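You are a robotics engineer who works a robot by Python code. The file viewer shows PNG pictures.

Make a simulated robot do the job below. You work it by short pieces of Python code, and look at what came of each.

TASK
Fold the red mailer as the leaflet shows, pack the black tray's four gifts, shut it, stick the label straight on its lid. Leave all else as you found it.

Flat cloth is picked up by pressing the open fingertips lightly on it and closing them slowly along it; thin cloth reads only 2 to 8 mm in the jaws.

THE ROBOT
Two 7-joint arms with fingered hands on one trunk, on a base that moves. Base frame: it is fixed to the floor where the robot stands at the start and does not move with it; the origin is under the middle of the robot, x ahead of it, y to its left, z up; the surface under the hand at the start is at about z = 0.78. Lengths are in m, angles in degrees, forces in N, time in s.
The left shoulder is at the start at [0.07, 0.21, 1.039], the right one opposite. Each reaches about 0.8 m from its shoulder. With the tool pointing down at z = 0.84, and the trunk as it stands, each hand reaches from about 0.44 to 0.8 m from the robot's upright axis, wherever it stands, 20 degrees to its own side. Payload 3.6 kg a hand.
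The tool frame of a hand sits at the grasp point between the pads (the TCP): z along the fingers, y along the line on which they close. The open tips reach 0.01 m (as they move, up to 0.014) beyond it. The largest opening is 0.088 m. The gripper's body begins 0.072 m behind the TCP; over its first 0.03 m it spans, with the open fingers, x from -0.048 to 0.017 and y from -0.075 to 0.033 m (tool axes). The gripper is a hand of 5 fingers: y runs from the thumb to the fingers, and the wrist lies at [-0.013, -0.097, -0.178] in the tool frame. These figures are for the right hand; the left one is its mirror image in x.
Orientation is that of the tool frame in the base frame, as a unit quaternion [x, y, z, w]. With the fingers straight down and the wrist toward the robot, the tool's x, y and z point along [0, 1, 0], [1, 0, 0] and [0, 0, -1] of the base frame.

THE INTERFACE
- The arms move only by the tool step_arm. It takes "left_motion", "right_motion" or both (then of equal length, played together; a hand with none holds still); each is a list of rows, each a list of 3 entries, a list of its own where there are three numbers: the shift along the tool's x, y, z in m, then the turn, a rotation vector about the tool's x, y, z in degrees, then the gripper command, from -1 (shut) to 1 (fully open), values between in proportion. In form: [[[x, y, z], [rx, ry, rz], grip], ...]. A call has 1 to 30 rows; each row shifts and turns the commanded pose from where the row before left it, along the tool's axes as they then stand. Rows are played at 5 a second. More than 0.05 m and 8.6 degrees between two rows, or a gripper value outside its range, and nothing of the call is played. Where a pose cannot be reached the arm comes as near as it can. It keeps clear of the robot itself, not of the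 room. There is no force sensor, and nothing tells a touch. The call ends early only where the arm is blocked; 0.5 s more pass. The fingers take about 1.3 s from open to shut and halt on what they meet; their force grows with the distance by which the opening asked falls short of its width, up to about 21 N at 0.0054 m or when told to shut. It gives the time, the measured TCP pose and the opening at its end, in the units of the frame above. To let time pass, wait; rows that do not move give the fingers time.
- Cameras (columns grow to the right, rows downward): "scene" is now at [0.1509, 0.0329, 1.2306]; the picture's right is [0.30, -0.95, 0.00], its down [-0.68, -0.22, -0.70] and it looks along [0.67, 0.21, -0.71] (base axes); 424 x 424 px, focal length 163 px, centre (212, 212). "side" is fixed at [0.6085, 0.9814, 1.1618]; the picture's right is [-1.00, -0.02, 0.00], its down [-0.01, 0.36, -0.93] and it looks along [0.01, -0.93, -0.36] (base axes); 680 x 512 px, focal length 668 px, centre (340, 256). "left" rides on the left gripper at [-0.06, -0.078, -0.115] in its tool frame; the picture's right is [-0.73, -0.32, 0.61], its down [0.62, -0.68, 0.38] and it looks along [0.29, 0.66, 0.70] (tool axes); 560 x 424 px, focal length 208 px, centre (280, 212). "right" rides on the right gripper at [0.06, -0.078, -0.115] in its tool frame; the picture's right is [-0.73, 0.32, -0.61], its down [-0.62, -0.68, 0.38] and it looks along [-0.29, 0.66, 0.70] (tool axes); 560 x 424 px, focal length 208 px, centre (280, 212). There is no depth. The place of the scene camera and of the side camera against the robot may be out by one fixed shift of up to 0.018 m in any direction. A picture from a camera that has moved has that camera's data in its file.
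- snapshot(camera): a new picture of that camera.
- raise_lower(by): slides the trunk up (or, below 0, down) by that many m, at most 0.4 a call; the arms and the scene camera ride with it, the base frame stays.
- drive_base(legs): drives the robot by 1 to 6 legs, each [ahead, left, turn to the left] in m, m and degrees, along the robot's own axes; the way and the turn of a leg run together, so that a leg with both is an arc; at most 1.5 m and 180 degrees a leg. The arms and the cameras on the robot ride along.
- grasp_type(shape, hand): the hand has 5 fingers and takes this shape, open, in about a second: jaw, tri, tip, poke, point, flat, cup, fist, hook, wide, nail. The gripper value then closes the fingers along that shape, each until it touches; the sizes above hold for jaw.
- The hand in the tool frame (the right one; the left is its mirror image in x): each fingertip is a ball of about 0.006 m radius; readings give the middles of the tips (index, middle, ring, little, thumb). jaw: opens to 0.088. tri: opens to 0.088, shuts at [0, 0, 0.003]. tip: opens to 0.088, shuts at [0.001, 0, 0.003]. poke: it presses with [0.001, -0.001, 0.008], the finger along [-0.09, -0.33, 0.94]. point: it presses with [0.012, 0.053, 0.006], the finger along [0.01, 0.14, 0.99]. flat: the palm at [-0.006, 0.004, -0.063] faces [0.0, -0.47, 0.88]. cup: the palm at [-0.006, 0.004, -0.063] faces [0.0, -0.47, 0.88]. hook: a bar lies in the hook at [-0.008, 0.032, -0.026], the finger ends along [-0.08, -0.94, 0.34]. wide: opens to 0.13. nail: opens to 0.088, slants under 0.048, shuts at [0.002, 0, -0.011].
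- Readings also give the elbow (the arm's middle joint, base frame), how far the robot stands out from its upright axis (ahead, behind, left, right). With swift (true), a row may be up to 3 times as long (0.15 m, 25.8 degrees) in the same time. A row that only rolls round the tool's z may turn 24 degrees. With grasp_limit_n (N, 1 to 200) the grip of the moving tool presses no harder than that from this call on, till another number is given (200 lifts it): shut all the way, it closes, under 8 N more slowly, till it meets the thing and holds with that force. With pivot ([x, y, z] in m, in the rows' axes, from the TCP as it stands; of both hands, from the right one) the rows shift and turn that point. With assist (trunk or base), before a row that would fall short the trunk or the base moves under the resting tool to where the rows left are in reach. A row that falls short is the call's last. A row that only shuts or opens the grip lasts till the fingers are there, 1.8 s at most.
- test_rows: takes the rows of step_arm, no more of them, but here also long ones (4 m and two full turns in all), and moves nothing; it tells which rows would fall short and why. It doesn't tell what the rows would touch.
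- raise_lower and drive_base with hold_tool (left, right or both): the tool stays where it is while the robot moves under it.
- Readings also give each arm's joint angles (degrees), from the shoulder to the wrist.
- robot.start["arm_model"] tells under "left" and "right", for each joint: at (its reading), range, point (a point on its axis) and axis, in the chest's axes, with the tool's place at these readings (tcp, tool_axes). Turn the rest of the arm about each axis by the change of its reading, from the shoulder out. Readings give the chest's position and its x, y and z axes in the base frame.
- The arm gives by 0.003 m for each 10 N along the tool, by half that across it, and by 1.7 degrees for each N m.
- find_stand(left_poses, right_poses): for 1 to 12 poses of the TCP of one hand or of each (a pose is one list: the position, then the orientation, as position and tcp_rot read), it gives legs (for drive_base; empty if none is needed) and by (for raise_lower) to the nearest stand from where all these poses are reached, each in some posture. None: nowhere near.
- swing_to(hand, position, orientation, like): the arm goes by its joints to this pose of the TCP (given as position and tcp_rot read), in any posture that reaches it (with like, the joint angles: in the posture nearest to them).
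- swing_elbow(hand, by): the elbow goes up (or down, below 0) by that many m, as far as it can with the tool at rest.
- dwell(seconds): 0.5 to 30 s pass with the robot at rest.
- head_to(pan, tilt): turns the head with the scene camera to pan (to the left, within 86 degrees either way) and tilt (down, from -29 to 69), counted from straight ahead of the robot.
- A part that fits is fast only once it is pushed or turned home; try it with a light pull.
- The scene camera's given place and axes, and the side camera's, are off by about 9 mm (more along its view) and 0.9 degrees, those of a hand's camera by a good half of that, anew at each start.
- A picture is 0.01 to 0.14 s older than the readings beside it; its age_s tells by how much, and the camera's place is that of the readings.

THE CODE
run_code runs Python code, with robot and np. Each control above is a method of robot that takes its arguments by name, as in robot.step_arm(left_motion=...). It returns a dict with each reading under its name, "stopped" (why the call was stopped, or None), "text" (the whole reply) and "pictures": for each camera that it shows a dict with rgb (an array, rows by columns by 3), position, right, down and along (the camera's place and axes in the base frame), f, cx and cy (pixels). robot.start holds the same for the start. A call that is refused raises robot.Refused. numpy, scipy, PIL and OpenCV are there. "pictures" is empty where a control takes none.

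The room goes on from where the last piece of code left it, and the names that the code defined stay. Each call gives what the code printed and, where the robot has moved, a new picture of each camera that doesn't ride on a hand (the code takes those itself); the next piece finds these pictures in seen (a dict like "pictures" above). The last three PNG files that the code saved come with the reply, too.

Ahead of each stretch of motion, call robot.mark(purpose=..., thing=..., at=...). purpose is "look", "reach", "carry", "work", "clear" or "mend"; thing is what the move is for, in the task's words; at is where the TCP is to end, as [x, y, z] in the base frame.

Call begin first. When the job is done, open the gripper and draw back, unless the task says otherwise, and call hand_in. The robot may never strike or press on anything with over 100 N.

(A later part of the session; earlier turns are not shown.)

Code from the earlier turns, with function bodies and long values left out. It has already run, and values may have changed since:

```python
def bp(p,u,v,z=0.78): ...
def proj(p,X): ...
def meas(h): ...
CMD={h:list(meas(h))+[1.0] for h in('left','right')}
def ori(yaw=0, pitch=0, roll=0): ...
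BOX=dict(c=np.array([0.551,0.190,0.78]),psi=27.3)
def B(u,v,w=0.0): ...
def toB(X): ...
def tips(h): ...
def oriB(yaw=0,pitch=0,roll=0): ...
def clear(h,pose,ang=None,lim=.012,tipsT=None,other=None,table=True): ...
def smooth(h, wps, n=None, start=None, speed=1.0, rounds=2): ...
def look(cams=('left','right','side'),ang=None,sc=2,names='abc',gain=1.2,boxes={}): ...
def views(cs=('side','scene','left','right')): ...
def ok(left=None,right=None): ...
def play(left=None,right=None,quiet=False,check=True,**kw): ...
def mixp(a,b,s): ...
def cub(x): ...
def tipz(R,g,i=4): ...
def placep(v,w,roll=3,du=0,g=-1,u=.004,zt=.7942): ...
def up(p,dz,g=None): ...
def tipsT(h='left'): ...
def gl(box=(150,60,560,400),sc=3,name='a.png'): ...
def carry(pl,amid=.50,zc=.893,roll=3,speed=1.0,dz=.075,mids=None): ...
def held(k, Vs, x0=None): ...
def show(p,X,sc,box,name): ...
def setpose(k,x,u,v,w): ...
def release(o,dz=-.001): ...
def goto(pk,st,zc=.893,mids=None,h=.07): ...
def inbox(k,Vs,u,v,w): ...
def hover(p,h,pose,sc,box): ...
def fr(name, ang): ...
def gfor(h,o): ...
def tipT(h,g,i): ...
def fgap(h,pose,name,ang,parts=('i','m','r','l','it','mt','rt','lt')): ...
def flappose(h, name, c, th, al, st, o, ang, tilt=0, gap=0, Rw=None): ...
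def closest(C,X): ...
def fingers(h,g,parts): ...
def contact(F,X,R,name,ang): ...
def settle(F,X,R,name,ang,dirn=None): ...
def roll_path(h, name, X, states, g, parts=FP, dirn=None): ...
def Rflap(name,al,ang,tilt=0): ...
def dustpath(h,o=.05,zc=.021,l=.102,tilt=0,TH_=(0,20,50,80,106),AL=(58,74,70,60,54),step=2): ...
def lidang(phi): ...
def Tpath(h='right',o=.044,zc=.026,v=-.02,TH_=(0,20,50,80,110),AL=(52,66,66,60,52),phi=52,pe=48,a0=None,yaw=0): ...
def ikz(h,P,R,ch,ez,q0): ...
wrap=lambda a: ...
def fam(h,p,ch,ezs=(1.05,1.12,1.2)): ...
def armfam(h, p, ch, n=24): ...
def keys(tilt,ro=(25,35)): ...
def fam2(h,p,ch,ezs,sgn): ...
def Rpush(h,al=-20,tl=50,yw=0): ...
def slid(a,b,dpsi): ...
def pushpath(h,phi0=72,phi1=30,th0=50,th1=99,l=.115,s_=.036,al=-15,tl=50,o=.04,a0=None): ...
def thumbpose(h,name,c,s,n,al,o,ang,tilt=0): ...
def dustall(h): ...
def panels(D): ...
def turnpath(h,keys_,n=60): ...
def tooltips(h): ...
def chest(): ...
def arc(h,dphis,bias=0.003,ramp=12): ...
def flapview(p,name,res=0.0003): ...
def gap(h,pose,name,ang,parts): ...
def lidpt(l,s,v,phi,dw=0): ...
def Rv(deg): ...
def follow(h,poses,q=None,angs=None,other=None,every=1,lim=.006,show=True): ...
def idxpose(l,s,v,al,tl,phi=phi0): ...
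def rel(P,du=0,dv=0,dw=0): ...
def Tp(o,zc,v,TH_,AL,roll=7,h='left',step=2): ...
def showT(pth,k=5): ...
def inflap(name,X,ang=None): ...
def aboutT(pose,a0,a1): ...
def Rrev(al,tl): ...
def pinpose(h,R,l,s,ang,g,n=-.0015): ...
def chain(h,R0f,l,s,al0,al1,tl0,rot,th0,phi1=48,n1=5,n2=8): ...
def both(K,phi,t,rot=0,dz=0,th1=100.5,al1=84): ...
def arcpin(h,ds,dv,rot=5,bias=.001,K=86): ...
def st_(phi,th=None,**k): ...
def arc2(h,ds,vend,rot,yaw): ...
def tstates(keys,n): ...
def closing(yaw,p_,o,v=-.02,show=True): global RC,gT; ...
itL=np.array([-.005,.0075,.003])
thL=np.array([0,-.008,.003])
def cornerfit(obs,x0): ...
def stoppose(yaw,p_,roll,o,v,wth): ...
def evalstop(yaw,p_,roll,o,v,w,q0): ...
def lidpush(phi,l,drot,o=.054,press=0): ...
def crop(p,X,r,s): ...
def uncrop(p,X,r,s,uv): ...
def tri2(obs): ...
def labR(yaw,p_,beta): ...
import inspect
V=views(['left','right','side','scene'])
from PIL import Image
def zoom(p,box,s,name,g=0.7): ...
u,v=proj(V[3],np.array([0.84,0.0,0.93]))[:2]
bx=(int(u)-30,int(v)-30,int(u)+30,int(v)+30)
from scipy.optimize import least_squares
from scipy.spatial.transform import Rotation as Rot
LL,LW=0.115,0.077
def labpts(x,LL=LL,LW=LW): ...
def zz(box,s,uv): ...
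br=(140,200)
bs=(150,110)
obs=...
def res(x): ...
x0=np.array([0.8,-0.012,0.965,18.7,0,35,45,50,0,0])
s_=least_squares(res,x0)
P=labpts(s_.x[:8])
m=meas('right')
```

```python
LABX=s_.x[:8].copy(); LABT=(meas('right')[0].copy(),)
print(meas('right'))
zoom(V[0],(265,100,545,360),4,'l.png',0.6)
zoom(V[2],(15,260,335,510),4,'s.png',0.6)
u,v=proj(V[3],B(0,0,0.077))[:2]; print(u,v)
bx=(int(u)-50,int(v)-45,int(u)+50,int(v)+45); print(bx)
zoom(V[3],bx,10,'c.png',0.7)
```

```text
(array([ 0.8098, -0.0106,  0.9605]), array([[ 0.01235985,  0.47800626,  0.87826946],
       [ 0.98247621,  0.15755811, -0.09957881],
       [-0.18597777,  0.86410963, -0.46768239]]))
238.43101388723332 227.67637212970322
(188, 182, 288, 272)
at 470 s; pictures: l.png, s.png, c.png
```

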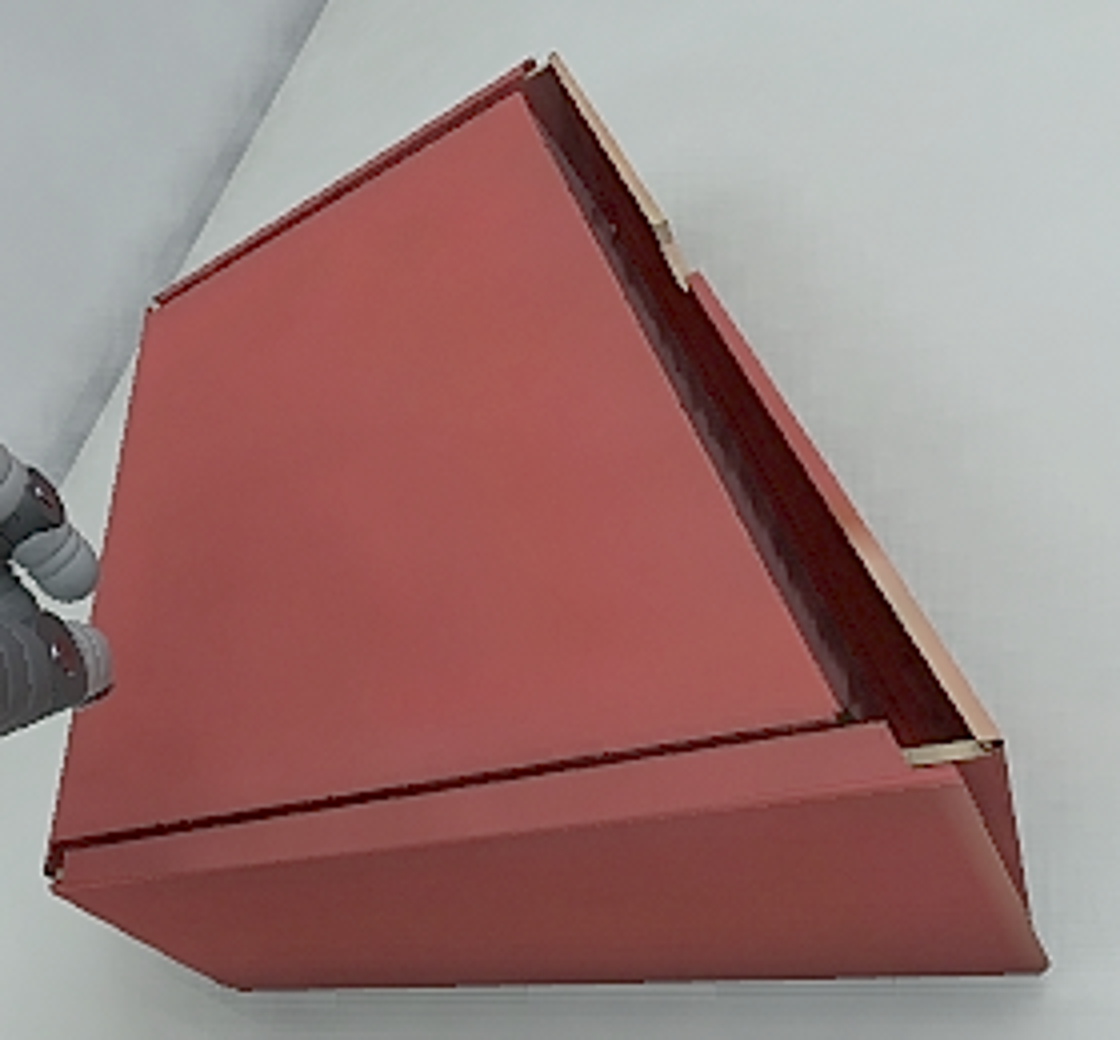

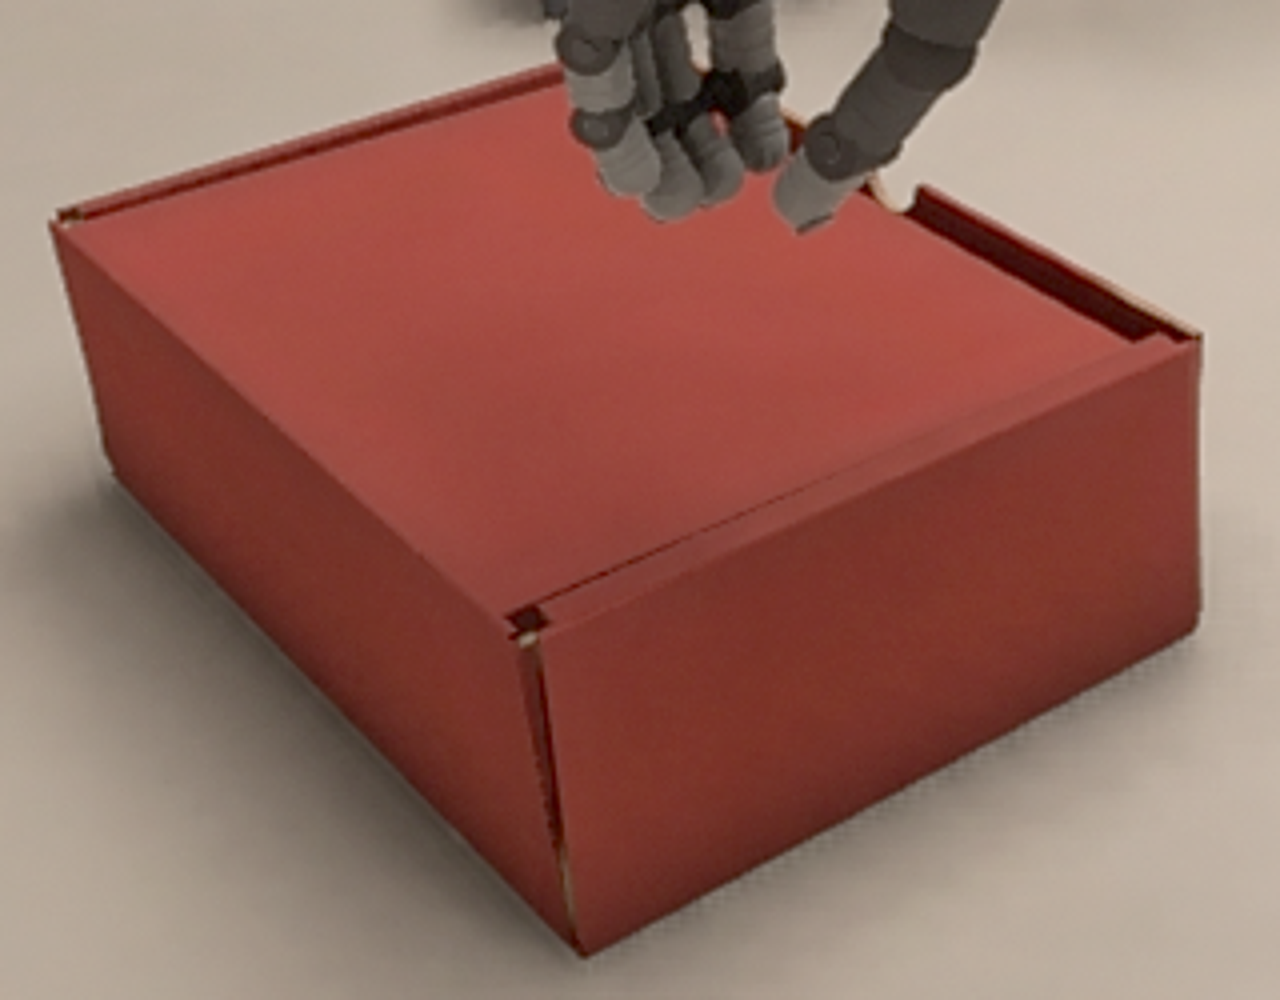

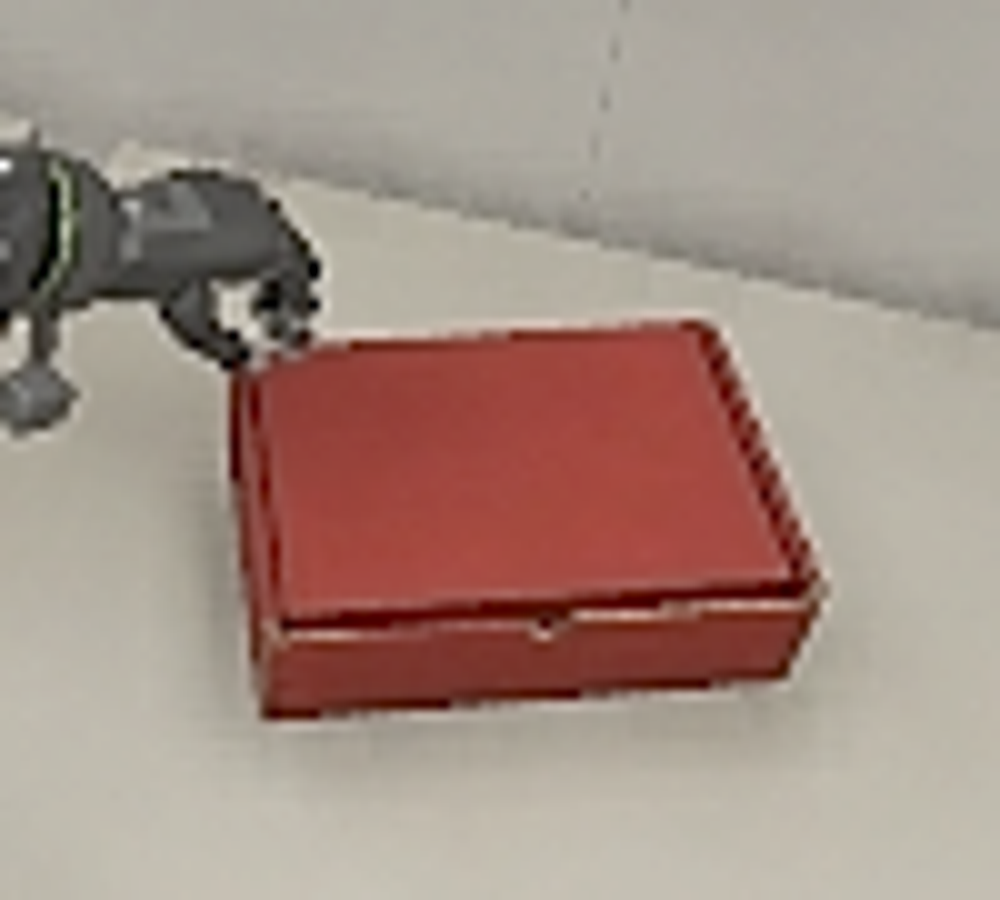

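```python
bl=(265,100); bs=(15,260); bc=(188,182)
lobs=[(V[0],'BL',zz(bl,4,(52,845)),1),(V[0],'BR',zz(bl,4,(149,313)),1),(V[0],'FR',zz(bl,4,(519,92)),1),(V[0],'FL',zz(bl,4,(843,711)),1),
      (V[2],'BL',zz(bs,4,(503,619)),1),(V[2],'BR',zz(bs,4,(70,228)),1),(V[2],'FL',zz(bs,4,(1130,343)),.4),
      (V[3],'FL',zz(bc,10,(287,615)),1),(V[3],'FR',zz(bc,10,(790,575)),1),(V[3],'BR',zz(bc,10,(697,328)),1)]
def lidpts(x):
    c=np.array([x[0],x[1],x[2]]); a=np.radians(x[3]); f=np.array([np.cos(a),np.sin(a),0]); l=np.array([-np.sin(a),np.cos(a),0])
    d,w=x[4],x[5]; dz=np.array([0,0,x[6]])
    return dict(BL=c+f*d/2+l*w/2+dz,BR=c+f*d/2-l*w/2+dz,FL=c-f*d/2+l*w/2-dz,FR=c-f*d/2-l*w/2-dz)
def resl(x):
    P=lidpts(x); r=[]
    for p,k,uv,w in lobs: r+=list(w*(np.array(proj(p,P[k])[:2])-uv))
    return np.array(r)
sl=least_squares(resl,[0.783,0.413,0.861,43.2,0.162,0.23,0]); print(np.round(sl.x,4)); print(np.round(sl.fun,1))
print(toB(sl.x[:3]))
for k,v_ in lidpts(sl.x).items(): print(k,np.round(toB(v_),4))
for p,k,uv,w in lobs: print(k,np.round(toB(bp(p,uv[0],uv[1],0.861)),4))
```

```text
[ 0.7819  0.4126  0.86   43.6223  0.1596  0.2299  0.0003]
[ 1.3 -1.1 -0.3  0.5 -0.8 -0.9  0.2  1.  -0.4 -0.7 -0.4  0.4  0.7 -0.1 -0.5 -0.5 -0.1 -0.1 -0.8 -0.8]
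[0.00252349 0.00058906 0.07652513]
BL [0.0815 0.1161 0.0769]
BR [ 0.0832 -0.1138  0.0769]
FL [-0.0781  0.1149  0.0762]
FR [-0.0764 -0.1149  0.0762]
BL [0.0825 0.1173 0.0775]
BR [ 0.0821 -0.1138  0.0775]
FR [-0.0768 -0.109   0.0775]
FL [-0.0783  0.115   0.0775]
BL [0.0821 0.1181 0.0775]
BR [ 0.0829 -0.1131  0.0775]
FL [-0.0751  0.1163  0.0775]
FL [-0.0816  0.1131  0.0775]
FR [-0.0781 -0.1145  0.0775]
BR [ 0.0767 -0.1163  0.0775]
at 470 s; pictures: none, as the robot has not moved
```

```python
LIDC=sl.x[:3].copy(); LIDY=sl.x[3]
BOX['psi']=LIDY; BOX['c']=np.array([LIDC[0],LIDC[1],0.7835])-0.003*np.array([np.cos(np.radians(LIDY)),np.sin(np.radians(LIDY)),0])
uh=B(1,0,0)-B(0,0,0); vh=B(0,1,0)-B(0,0,0); zh=np.array([0,0,1.])
print(toB(LIDC), CMD['right'], CMD['left'])
p0,R0=meas('right'); P=labpts(LABX)
LT={k:R0.T@(v_-p0) for k,v_ in P.items()}   # label points in the tool frame
Rlab=Rot.from_euler('ZX',[LABX[3],LABX[4]],degrees=True).as_matrix()
Rgo=Rot.from_euler('Z',LIDY,degrees=True).as_matrix()@Rlab.T@R0
VOFF=-0.020
FAR=LIDC+uh*LL/2+vh*VOFF
def tcp_for(theta,lift=0.):
    a=np.radians(theta); h1=FAR-uh*(2*LL/3)*np.cos(a)+zh*((2*LL/3)*np.sin(a)+lift)
    return h1-Rgo@LT['C1']
for th in (48,36,24,12,0): print(th,np.round(toB(tcp_for(th)),4))
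HOV=(tcp_for(48,0.014),Rgo,-1)
mid=mixp(CMD['right'],HOV,0.5) if True else None
print(mid)
```

```text
[ 0.003      -0.          0.07652513] [array([ 0.80905561, -0.00980537,  0.95894292]), array([[ 0.00964724,  0.47354335,  0.88071768],
       [ 0.98225476,  0.16048894, -0.09705099],
       [-0.1873033 ,  0.8660254 , -0.46359193]]), -1.0] [array([0.71049676, 0.50245502, 0.9335    ]), array([[ 0.41936196,  0.85307092,  0.31049242],
       [ 0.90781911, -0.39407134, -0.14343024],
       [-0.        ,  0.34202014, -0.93969262]]), -0.9537037037037037]
48 [-0.0125 -0.0141  0.1497]
36 [-0.0232 -0.0141  0.1378]
24 [-0.0312 -0.0141  0.1239]
12 [-0.0362 -0.0141  0.1086]
0 [-0.0379 -0.0141  0.0927]
(array([0.7947306 , 0.19094461, 0.95305943]), array([[-0.19916218,  0.4237812 ,  0.88359715],
       [ 0.95974422,  0.26657761,  0.08847264],
       [-0.19805417,  0.86564766, -0.45981374]]), -1.0)
at 470 s; pictures: none, as the robot has not moved
```

```python
wps=[up(mixp(CMD['right'],HOV,0.25),0.012),up(mixp(CMD['right'],HOV,0.8),0.016),HOV]
path=smooth('right',wps,n=18)
print(len(path))
arc=[(tcp_for(t),Rgo,-1) for t in (48,40,32,24,16,8,0)]
r=follow('right',path+arc,every=2)
print([round(float((p[0]+p[1]@LT['C3'])[2]),3) for p in path])
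```

```text
18
0 [-0.255 -0.307  0.177] [ -3  45 -29 108 110  56 -84]  {} 
2 [-0.226 -0.273  0.181] [  1  41 -33 108 110  54 -89]  {} 
4 [-0.197 -0.238  0.183] [  5  36 -36 107 109  53 -92]  {} 
6 [-0.169 -0.203  0.184] [  9  31 -39 104 108  52 -95]  {} 
8 [-0.14  -0.169  0.183] [ 12  26 -42 101 108  51 -97]  {} 
10 [-0.112 -0.134  0.183] [ 16  21 -45  96 106  49 -98]  {} 
12 [-0.083 -0.099  0.182] [ 19  16 -47  91 105  48 -97]  {} 
14 [-0.054 -0.065  0.178] [ 23  11 -50  84 103  47 -95]  {} 
16 [-0.026 -0.031  0.169] [ 27   5 -53  75  99  46 -91]  {} 
18 [-0.012 -0.014  0.15 ] [ 29   2 -56  66  96  46 -83]  {} 
20 [-0.026 -0.014  0.133] [ 28   3 -57  66  94  48 -81]  {} 
22 [-0.035 -0.014  0.114] [ 27   3 -59  63  91  49 -77]  {} 
24 [-0.038 -0.014  0.093] [ 27   2 -61  58  88  51 -71]  {'table': [0.05, 0.049]} 
[0.888, 0.89, 0.892, 0.893, 0.894, 0.894, 0.894, 0.894, 0.894, 0.894, 0.893, 0.893, 0.892, 0.89, 0.888, 0.884, 0.879, 0.874]
at 470 s; pictures: none, as the robot has not moved
```

```python
robot.mark(purpose='carry',thing='label',at=[float(x) for x in tcp_for(0)])
play(right=path)
V=views(['left','right','side','scene'])
Image.fromarray(V[0]['rgb']).resize((1120,848),Image.LANCZOS).save('l.png')
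zoom(V[1],(0,0,560,424),2,'r.png')
zoom(V[2],(0,170,400,510),3,'s.png')
```

```text
right pos [0.7807 0.3922 0.949 ] err mm [0.3 0.5 1.8] deg [-0.   0.1  0.1] open 0.0 q [ 28.   2. -54.  70.  97.  45. -88.]
at 475 s; pictures: scene, side, l.png, r.png, s.png
```

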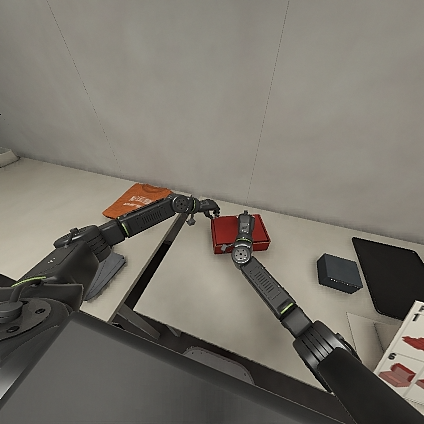

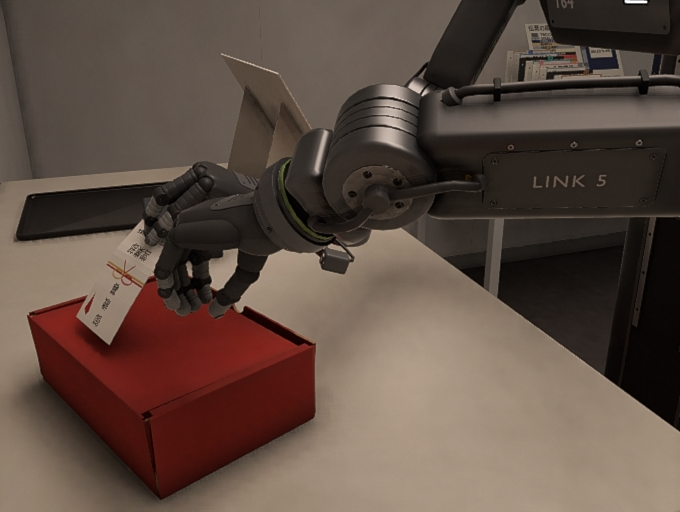

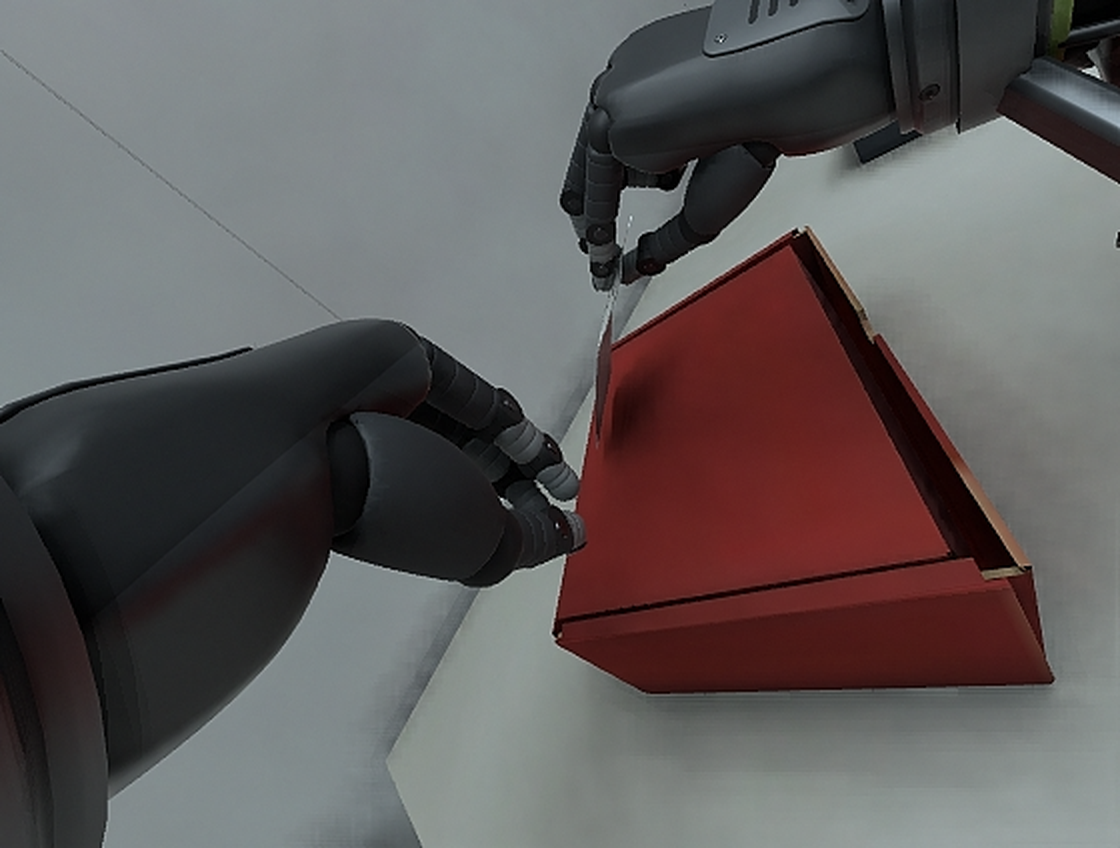

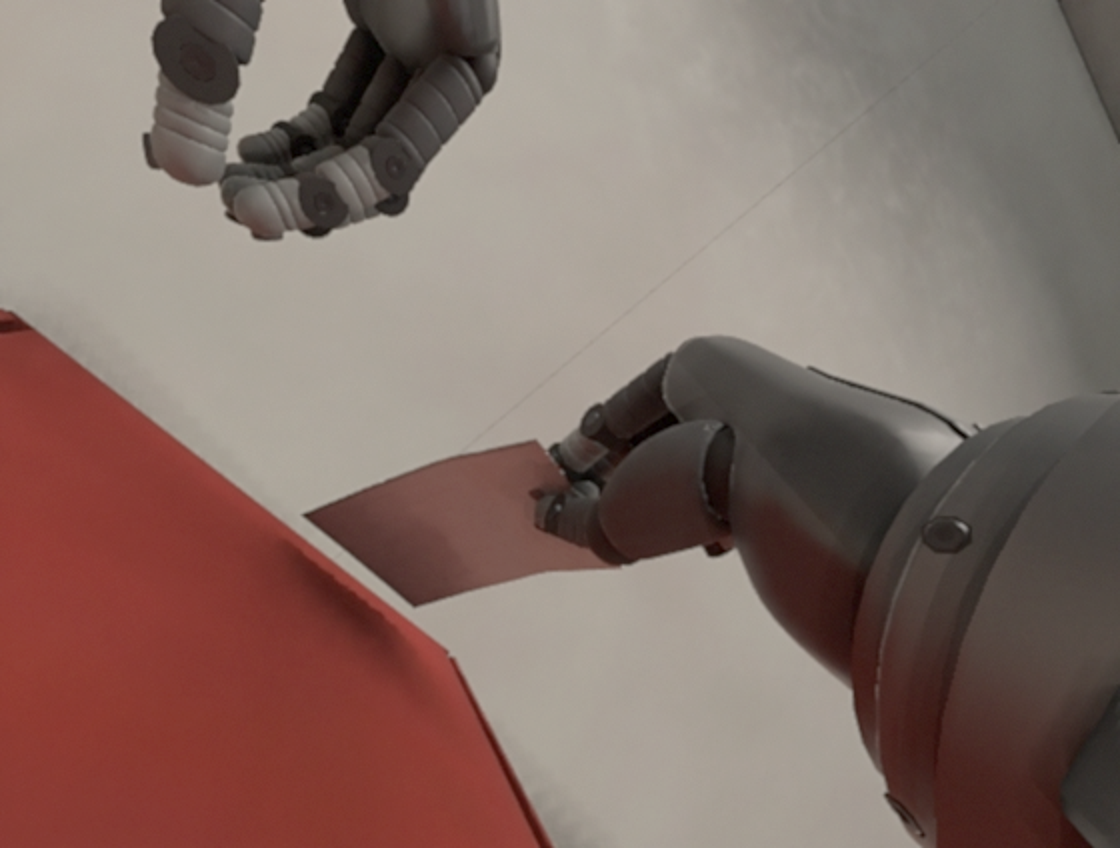

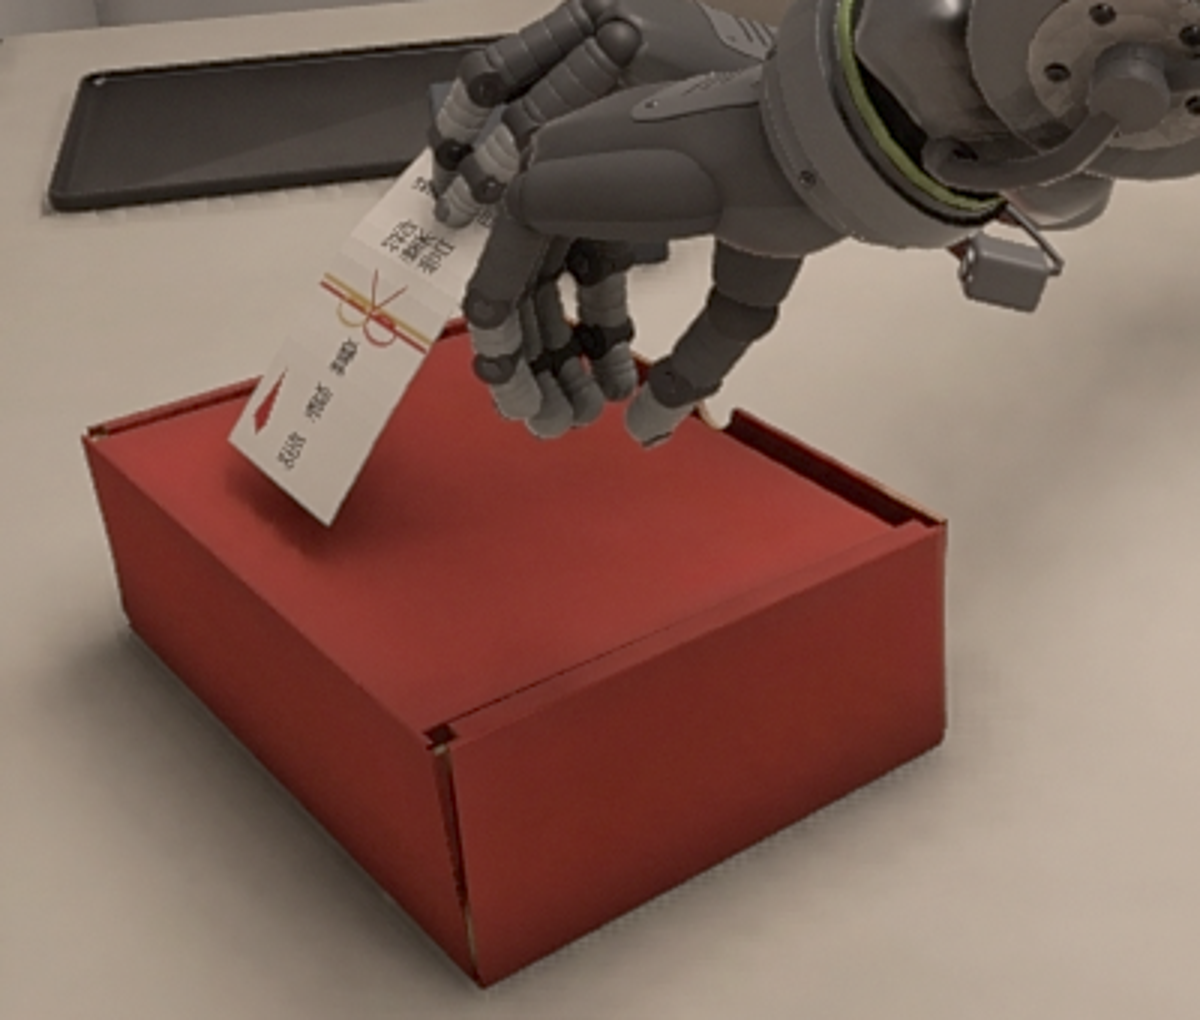

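```python
zoom(V[1],(140,200,330,315),6,'r.png')
zoom(V[2],(65,205,175,355),7,'s.png')
zoom(V[0],(270,95,350,235),7,'l.png')
```

```text
at 475 s; pictures: r.png, s.png, l.png
```

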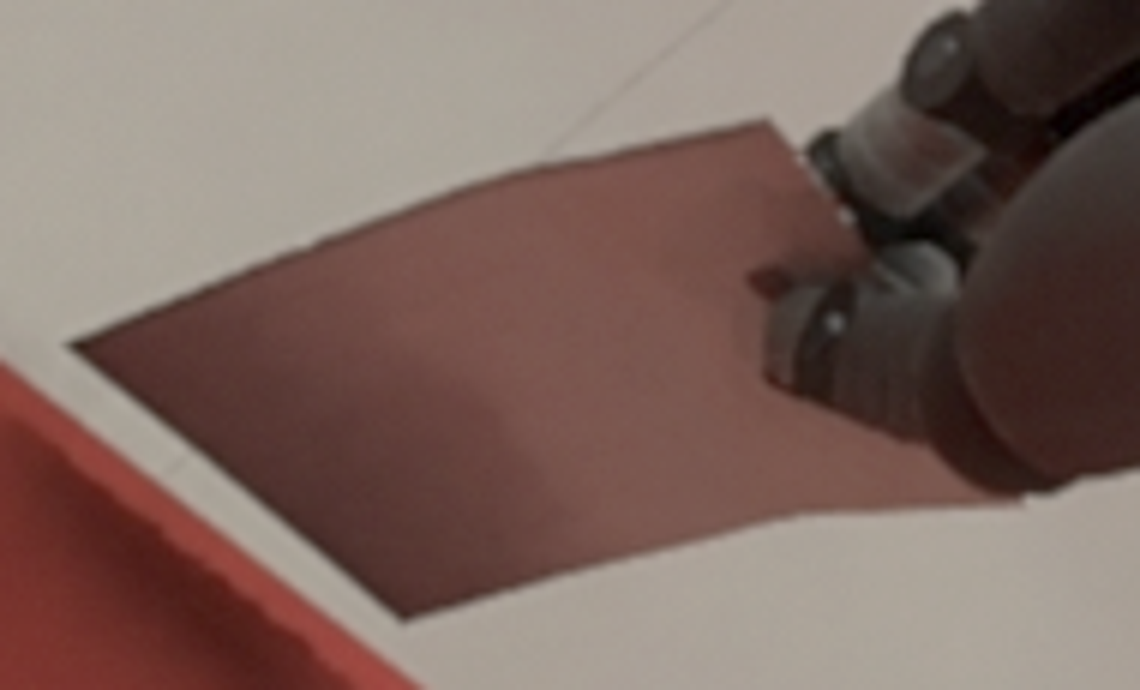

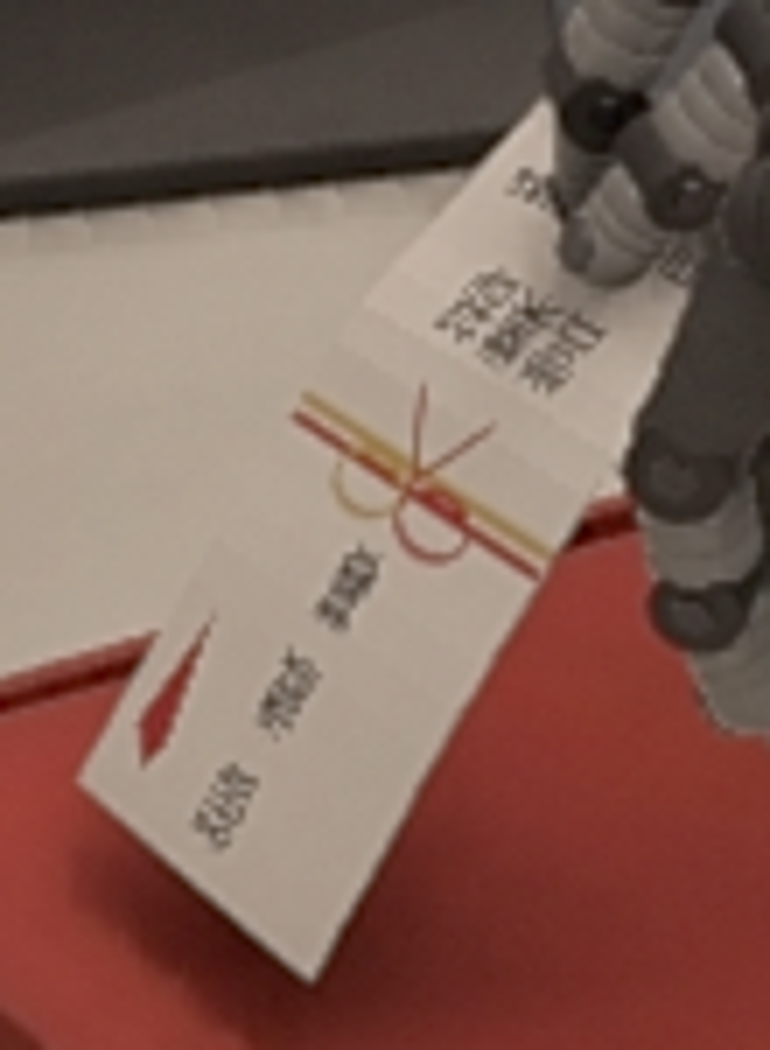

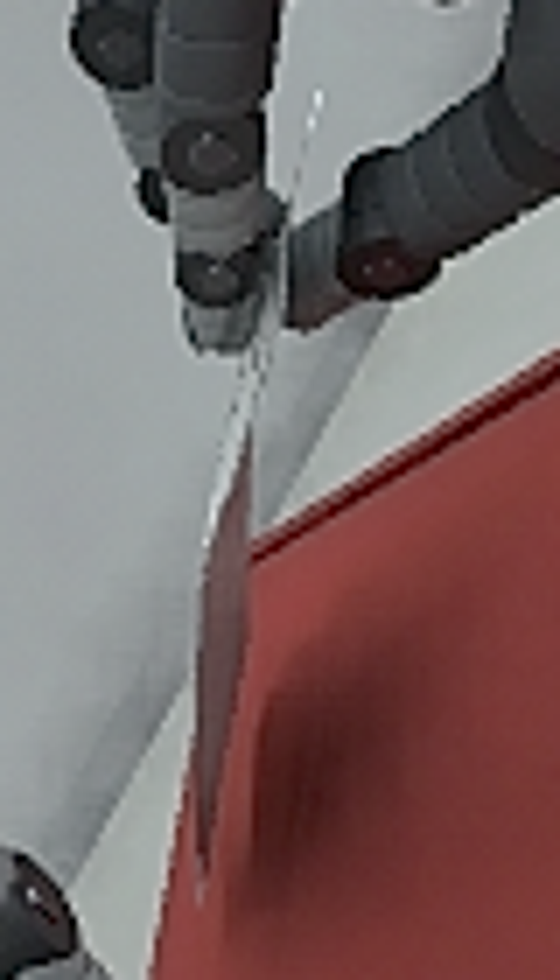

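```python
br=(140,200); bs=(65,205); bl=(270,95)
obs=[(V[1],'L3',zz(br,6,(64,345)),1),(V[1],'R3',zz(br,6,(405,622)),1),(V[1],'L0',zz(br,6,(766,118)),1),(V[1],'R0',zz(br,6,(1028,503)),1),(V[1],'L1',zz(br,6,(510,172)),.3),(V[1],'R1',zz(br,6,(803,513)),.5),
     (V[2],'L3',zz(bs,7,(313,985)),1),(V[2],'R3',zz(bs,7,(75,780)),1),(V[2],'L1',zz(bs,7,(615,463)),.4),(V[2],'R1',zz(bs,7,(360,303)),.4),
     (V[0],'L3',zz(bl,7,(199,906)),.5),(V[0],'R3',zz(bl,7,(250,632)),.4),(V[0],'R0',zz(bl,7,(321,88)),.5)]
def res(x):
    P=labpts(x[:8]); r=[]
    for p,k,uv,w in obs: r+=list(w*(np.array(proj(p,P[k])[:2])-uv))
    return np.array(r)
s_=least_squares(res,[0.775,0.385,0.955,43.6,0,36,48,48]); print(np.round(s_.x,4)); print(np.round(s_.fun,1))
P=labpts(s_.x[:8])
for k in P: print(k,np.round(toB(P[k]),4))
print(toB(meas('right')[0]))
# relative check in the right camera: the lid's back edge
for uv in [(26,326),(446,655)]: print(np.round(toB(bp(V[1],uv[0]/2,uv[1]/2,0.860)),4))
```

```text
[ 0.7787  0.3819  0.953  42.7062 -0.4921 35.7845 44.0208 56.194 ]
[ 0.6  0.2  0.8 -0.3  0.2 -0.4  0.1  0.2 -0.  -0.1 -0.3 -0.2  0.1  0.5 -0.   0.5  0.2  0.1 -0.1  0.1  0.6  0.2 -0.1  0.7  0.4  0.7]
L0 [-0.0199  0.0186  0.1691]
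R0 [-0.0211 -0.0584  0.1698]
C0 [-0.0205 -0.0199  0.1695]
L1 [0.0112 0.0179 0.1467]
R1 [ 0.01   -0.0591  0.1474]
C1 [ 0.0106 -0.0206  0.1471]
L2 [0.0388 0.0172 0.1201]
R2 [ 0.0375 -0.0598  0.1207]
C2 [ 0.0382 -0.0213  0.1204]
L3 [0.0601 0.0166 0.0882]
R3 [ 0.0589 -0.0604  0.0889]
C3 [ 0.0595 -0.0219  0.0886]
[-0.01193657 -0.01390828  0.1655    ]
[0.0763 0.1171 0.0765]
[ 0.0683 -0.1094  0.0765]
at 475 s; pictures: none, as the robot has not moved
```

```python
LABX=s_.x[:8].copy()
p0,R0=meas('right'); P=labpts(LABX)
LT={k:R0.T@(v_-p0) for k,v_ in P.items()}
Rlab=Rot.from_euler('ZX',[LABX[3],LABX[4]],degrees=True).as_matrix()
dR=Rot.from_euler('Z',LIDY,degrees=True).as_matrix()@Rlab.T
Rgo=dR@R0; Rcmd=dR@CMD['right'][1]; dP=CMD['right'][0]-p0
arc=[(tcp_for(50,0.007)+dP,Rcmd,-1),(tcp_for(50,0.001)+dP,Rcmd,-1)]+[(tcp_for(t)+dP,Rcmd,-1) for t in (45,39,33,27,21,15,10,5,2)]
for a in arc: print(np.round(toB(a[0]),4))
RW=oriB(-68,20,0); gL=CMD['left'][2]
print(np.round([toB(t) for t in tips('left')],4), thL, itL)
def thumb_at(u,v,w,R=None):
    R=RW if R is None else R
    return (B(u,v,w)-R@thL,R,gL)
LH=thumb_at(0.038,0.012,0.112)
lp=smooth('left',[mixp(CMD['left'],LH,0.0),LH],n=8)
lp=[tuple(CMD['left'])]*3+lp
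print(len(lp),len(arc))
r=follow('left',lp+[thumb_at(0.040,-0.02,0.10),thumb_at(0.040,-0.02,0.08),thumb_at(0.003,-0.02,0.08),thumb_at(-0.04,-0.02,0.08),thumb_at(-0.045,-0.05,0.08),thumb_at(0.052,-0.05,0.08)],every=1)
```

```text
[-0.012  -0.014   0.1589]
[-0.012  -0.014   0.1529]
[-0.0169 -0.014   0.1474]
[-0.0223 -0.014   0.1414]
[-0.027 -0.014  0.135]
[-0.031 -0.014  0.128]
[-0.0343 -0.014   0.1207]
[-0.0368 -0.014   0.113 ]
[-0.0382 -0.014   0.1065]
[-0.0391 -0.014   0.0999]
[-0.0393 -0.014   0.0959]
[[0.0126 0.1052 0.1493]
 [0.0258 0.1111 0.1501]
 [0.0378 0.1162 0.1509]
 [0.0497 0.1232 0.1618]
 [0.012  0.1214 0.1445]] [ 0.    -0.008  0.003] [-0.005   0.0075  0.003 ]
12 11
0 [0.013 0.114 0.15 ] [ 46  43 -56  82  84 -33 -30]  {} 
1 [0.013 0.114 0.15 ] [ 46  43 -56  82  84 -33 -30]  {} 
2 [0.013 0.114 0.15 ] [ 46  43 -56  82  84 -33 -30]  {} 
3 [0.016 0.103 0.147] [ 41  42 -53  82  87 -25 -33]  {} 
4 [0.019 0.092 0.143] [ 36  39 -49  80  93 -18 -42]  {} 
5 [0.022 0.081 0.14 ] [ 29  32 -38  78 101 -17 -57]  {} 
6 [0.025 0.07  0.137] [ 23  24 -27  75 112 -19 -77]  {} 
7 [0.028 0.059 0.133] [ 20  13 -15  70 118 -24 -94]  {} 
8 [0.03  0.048 0.13 ] [  20    4   -4   63  124  -31 -108]  {} 
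9 [0.033 0.037 0.127] [  22    0   -2   54  140  -37 -125]  {} 
10 [0.036 0.026 0.123] [  27   -7    9   40  141  -49 -135]  {'table': [0.038, 0.031]} 
11 [0.039 0.015 0.12 ] [  40   -8   23   11  141  -66 -147] e2.2 {'table': [0.014, 0.01]} 
12 [ 0.041 -0.017  0.108] [  41  -10   24   11  141  -60 -151] e13.9 {'table': [0.002, 0.019]} 
13 [ 0.041 -0.017  0.088] [  41  -11   25   11  140  -57 -151] e21.6 {'table': [-0.018, 0.013]} 
14 [ 0.004 -0.017  0.088] [  37  -12   24   11  141  -65 -153] e9.9 {'table': [-0.018, -0.008]} 
15 [-0.039 -0.017  0.088] [  28  -15   19   24  143  -66 -151]  {'table': [-0.018, -0.026]} 
16 [-0.044 -0.047  0.088] [  34  -16   25   11  141  -69 -158] e3.6 {'table': [-0.018, -0.019]} 
17 [ 0.053 -0.047  0.088] [  43  -13   27   11  138  -50 -153] e33.2 {'table': [-0.018, 0.033]}
at 475 s; pictures: none, as the robot has not moved
```

```python
for yaw,pit in [(-68,20),(-58,22),(-58,28),(-50,28)]:
    R=oriB(yaw,pit,0)
    for (u_,v_) in [(0.010,-0.005),(0.032,0.0)]:
        ps=smooth('left',[thumb_at(u_,v_+0.02,0.105,R),thumb_at(u_,v_,0.09,R),thumb_at(u_,v_,0.08,R)],n=10)
        print('--',yaw,pit,u_,v_,'cam',np.round(toB(ps[-1][0]+R@np.array([-0.06,-0.078,-0.115])),3))
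        r=follow('left',ps,every=9)
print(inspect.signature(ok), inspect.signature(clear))
print('right cam',np.round(toB(arc[-1][0]+Rgo@np.array([0.06,-0.078,-0.115])),3),'right wrist',np.round(toB(arc[-1][0]+Rgo@np.array([-0.013,-0.097,-0.178])),3))
```

```text
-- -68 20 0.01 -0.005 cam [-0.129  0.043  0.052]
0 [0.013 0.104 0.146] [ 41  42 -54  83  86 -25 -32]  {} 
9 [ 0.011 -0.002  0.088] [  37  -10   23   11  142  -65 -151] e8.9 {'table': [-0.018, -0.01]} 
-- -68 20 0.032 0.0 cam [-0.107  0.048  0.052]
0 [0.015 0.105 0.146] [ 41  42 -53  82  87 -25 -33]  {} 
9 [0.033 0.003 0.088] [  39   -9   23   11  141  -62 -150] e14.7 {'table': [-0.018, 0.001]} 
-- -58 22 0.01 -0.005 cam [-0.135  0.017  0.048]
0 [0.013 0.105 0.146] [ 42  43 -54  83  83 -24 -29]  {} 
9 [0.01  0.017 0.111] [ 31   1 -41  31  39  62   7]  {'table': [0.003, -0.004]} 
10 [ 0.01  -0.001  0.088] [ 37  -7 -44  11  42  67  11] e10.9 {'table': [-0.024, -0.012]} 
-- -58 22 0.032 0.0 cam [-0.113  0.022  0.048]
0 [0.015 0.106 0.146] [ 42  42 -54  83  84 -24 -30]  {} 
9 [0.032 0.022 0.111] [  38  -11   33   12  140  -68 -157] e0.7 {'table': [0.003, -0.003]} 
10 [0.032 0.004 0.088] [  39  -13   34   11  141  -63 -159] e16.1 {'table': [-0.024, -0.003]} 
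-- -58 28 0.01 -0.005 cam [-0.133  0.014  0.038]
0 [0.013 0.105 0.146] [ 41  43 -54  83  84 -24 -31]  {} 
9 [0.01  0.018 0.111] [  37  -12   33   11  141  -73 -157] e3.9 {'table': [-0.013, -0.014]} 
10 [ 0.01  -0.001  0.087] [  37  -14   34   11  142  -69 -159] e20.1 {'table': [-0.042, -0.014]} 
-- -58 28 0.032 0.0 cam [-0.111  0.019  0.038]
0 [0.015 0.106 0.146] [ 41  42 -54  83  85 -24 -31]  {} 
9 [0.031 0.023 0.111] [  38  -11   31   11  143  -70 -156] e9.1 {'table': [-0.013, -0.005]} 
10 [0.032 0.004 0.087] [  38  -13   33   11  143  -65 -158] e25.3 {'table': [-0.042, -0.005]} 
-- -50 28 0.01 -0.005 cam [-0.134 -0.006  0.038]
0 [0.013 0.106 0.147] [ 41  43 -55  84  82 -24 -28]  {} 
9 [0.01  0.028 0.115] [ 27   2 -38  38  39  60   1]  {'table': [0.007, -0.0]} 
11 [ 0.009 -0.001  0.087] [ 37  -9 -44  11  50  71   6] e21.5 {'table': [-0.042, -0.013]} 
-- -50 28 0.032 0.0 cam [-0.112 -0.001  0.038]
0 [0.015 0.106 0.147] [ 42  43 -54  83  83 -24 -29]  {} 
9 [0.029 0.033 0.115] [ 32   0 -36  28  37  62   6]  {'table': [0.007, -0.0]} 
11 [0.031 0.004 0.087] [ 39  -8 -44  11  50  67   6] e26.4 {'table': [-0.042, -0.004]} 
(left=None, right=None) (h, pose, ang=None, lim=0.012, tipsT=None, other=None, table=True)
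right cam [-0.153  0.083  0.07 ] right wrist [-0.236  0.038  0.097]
at 475 s; pictures: none, as the robot has not moved
```

```python
print(np.round(oriB(-68,20,0),3)); print(np.round(ori(0,20,0),3)); print(np.round(ori(0,0,0),3))
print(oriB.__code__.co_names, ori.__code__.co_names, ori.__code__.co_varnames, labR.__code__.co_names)
mine={'V','f','n','p','zoom','u','v','bx','LL','LW','labpts','zz','br','bs','obs','res','x0','s_','P','k','m','LABX','LABT','bl','bc','lobs','lidpts','resl','sl','v_','uv','w','LIDC','LIDY','p0','R0','LT','Rlab','Rgo','VOFF','FAR','tcp_for','th','HOV','mid','wps','path','arc','r','dR','Rcmd','dP','a','RW','gL','thumb_at','LH','lp','yaw','pit','R','u_','ps','zh','Rot'}
import types
def names(c):
    s=set(c.co_names)
    for q in c.co_consts:
        if isinstance(q,types.CodeType): s|=names(q)
    return s
for nm,fn in list(globals().items()):
    if isinstance(fn,types.FunctionType) and nm not in mine and fn.__globals__ is globals():
        hit=names(fn.__code__)&mine-{'Rot'}
        if hit: print(nm,hit,end='; ')
```

```text
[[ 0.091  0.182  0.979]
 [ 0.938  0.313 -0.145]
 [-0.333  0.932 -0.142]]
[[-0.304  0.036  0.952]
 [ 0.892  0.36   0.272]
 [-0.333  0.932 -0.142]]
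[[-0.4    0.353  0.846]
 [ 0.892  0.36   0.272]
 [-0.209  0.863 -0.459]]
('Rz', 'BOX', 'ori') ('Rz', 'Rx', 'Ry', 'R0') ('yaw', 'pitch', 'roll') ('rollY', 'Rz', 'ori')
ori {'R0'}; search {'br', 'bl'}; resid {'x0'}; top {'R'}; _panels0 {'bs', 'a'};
at 475 s; pictures: none, as the robot has not moved
```

```python
R0=np.array([[0,1,0],[1,0,0],[0,0,-1.]])
print(np.round(oriB(-68,20,0)-CMD['left'][1],3).max())
RW=oriB(-68,20,0)
for yaw,pit in [(-68,20),(-58,22)]:
    Rr=oriB(yaw,pit,0)
    for (u_,v_) in [(0.010,-0.015),(0.040,-0.015)]:
        ps=smooth('left',[thumb_at(u_,v_+0.02,0.105,Rr),thumb_at(u_,v_,0.09,Rr),thumb_at(u_,v_,0.08,Rr)],n=10)
        print('--',yaw,pit,u_,v_,'cam',np.round(toB(ps[-1][0]+Rr@np.array([-0.06,-0.078,-0.115])),3))
        r=follow('left',ps,every=9)
print('right cam',np.round(toB(arc[-1][0]+Rgo@np.array([0.06,-0.078,-0.115])),3))
r=follow('right',arc,every=5)
```

```text
0.006
-- -68 20 0.01 -0.015 cam [-0.085  0.061  0.167]
0 [0.013 0.1   0.145] [ 46  41 -57  80  83 -32 -29]  {} 
9 [ 0.012 -0.021  0.086] [ 50  17 -60  54  80 -26 -36]  {} 
-- -68 20 0.04 -0.015 cam [-0.055  0.061  0.167]
0 [0.017 0.1   0.145] [ 47  40 -57  79  84 -32 -30]  {} 
9 [ 0.042 -0.021  0.086] [ 53  10 -54  38  91 -30 -54]  {} 
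-- -58 22 0.01 -0.015 cam [-0.099  0.046  0.163]
0 [0.013 0.1   0.145] [ 46  41 -57  81  80 -31 -26]  {} 
9 [ 0.013 -0.02   0.086] [ 45  17 -57  61  50 -23  -4]  {} 
-- -58 22 0.04 -0.015 cam [-0.069  0.046  0.163]
0 [0.017 0.1   0.145] [ 46  41 -57  80  81 -31 -27]  {} 
9 [ 0.043 -0.02   0.086] [ 51  14 -60  49  68 -20 -21]  {} 
right cam [-0.153  0.083  0.07 ]
0 [-0.012 -0.014  0.159] [ 29   2 -54  68  96  44 -85]  {} 
5 [-0.031 -0.014  0.128] [ 27   4 -57  66  92  47 -79]  {} 
10 [-0.039 -0.014  0.096] [ 27   3 -60  60  88  50 -71]  {}
at 475 s; pictures: none, as the robot has not moved
```

```python
LH=thumb_at(0.040,0.004,0.108)
lp=smooth('left',[LH],n=8)
lp=[tuple(CMD['left'])]*(len(arc)-len(lp))+lp
print(len(lp),len(arc))
robot.mark(purpose='carry',thing='label',at=[float(x) for x in arc[-1][0]])
play(left=lp,right=arc)
V=views(['left','right','side','scene'])
zoom(V[0],(0,0,560,424),2,'l.png',0.8)
zoom(V[1],(0,0,560,424),2,'r.png')
zoom(V[2],(0,170,400,510),3,'s.png')
```

```text
11 11
left pos [0.8122 0.4386 0.8967] err mm [ 0.3  0.3 -0.4] deg [ 0.3  0.  -0. ] open 0.0018 q [ 53.  19. -57.  53.  84. -31. -40.]
right pos [0.7626 0.3723 0.8802] err mm [ 1.7 -1.   0.8] deg [ 0.   0.2 -0.1] open 0.0 q [ 26.   3. -58.  61.  87.  49. -72.]
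at 479 s; pictures: scene, side, l.png, r.png, s.png
```

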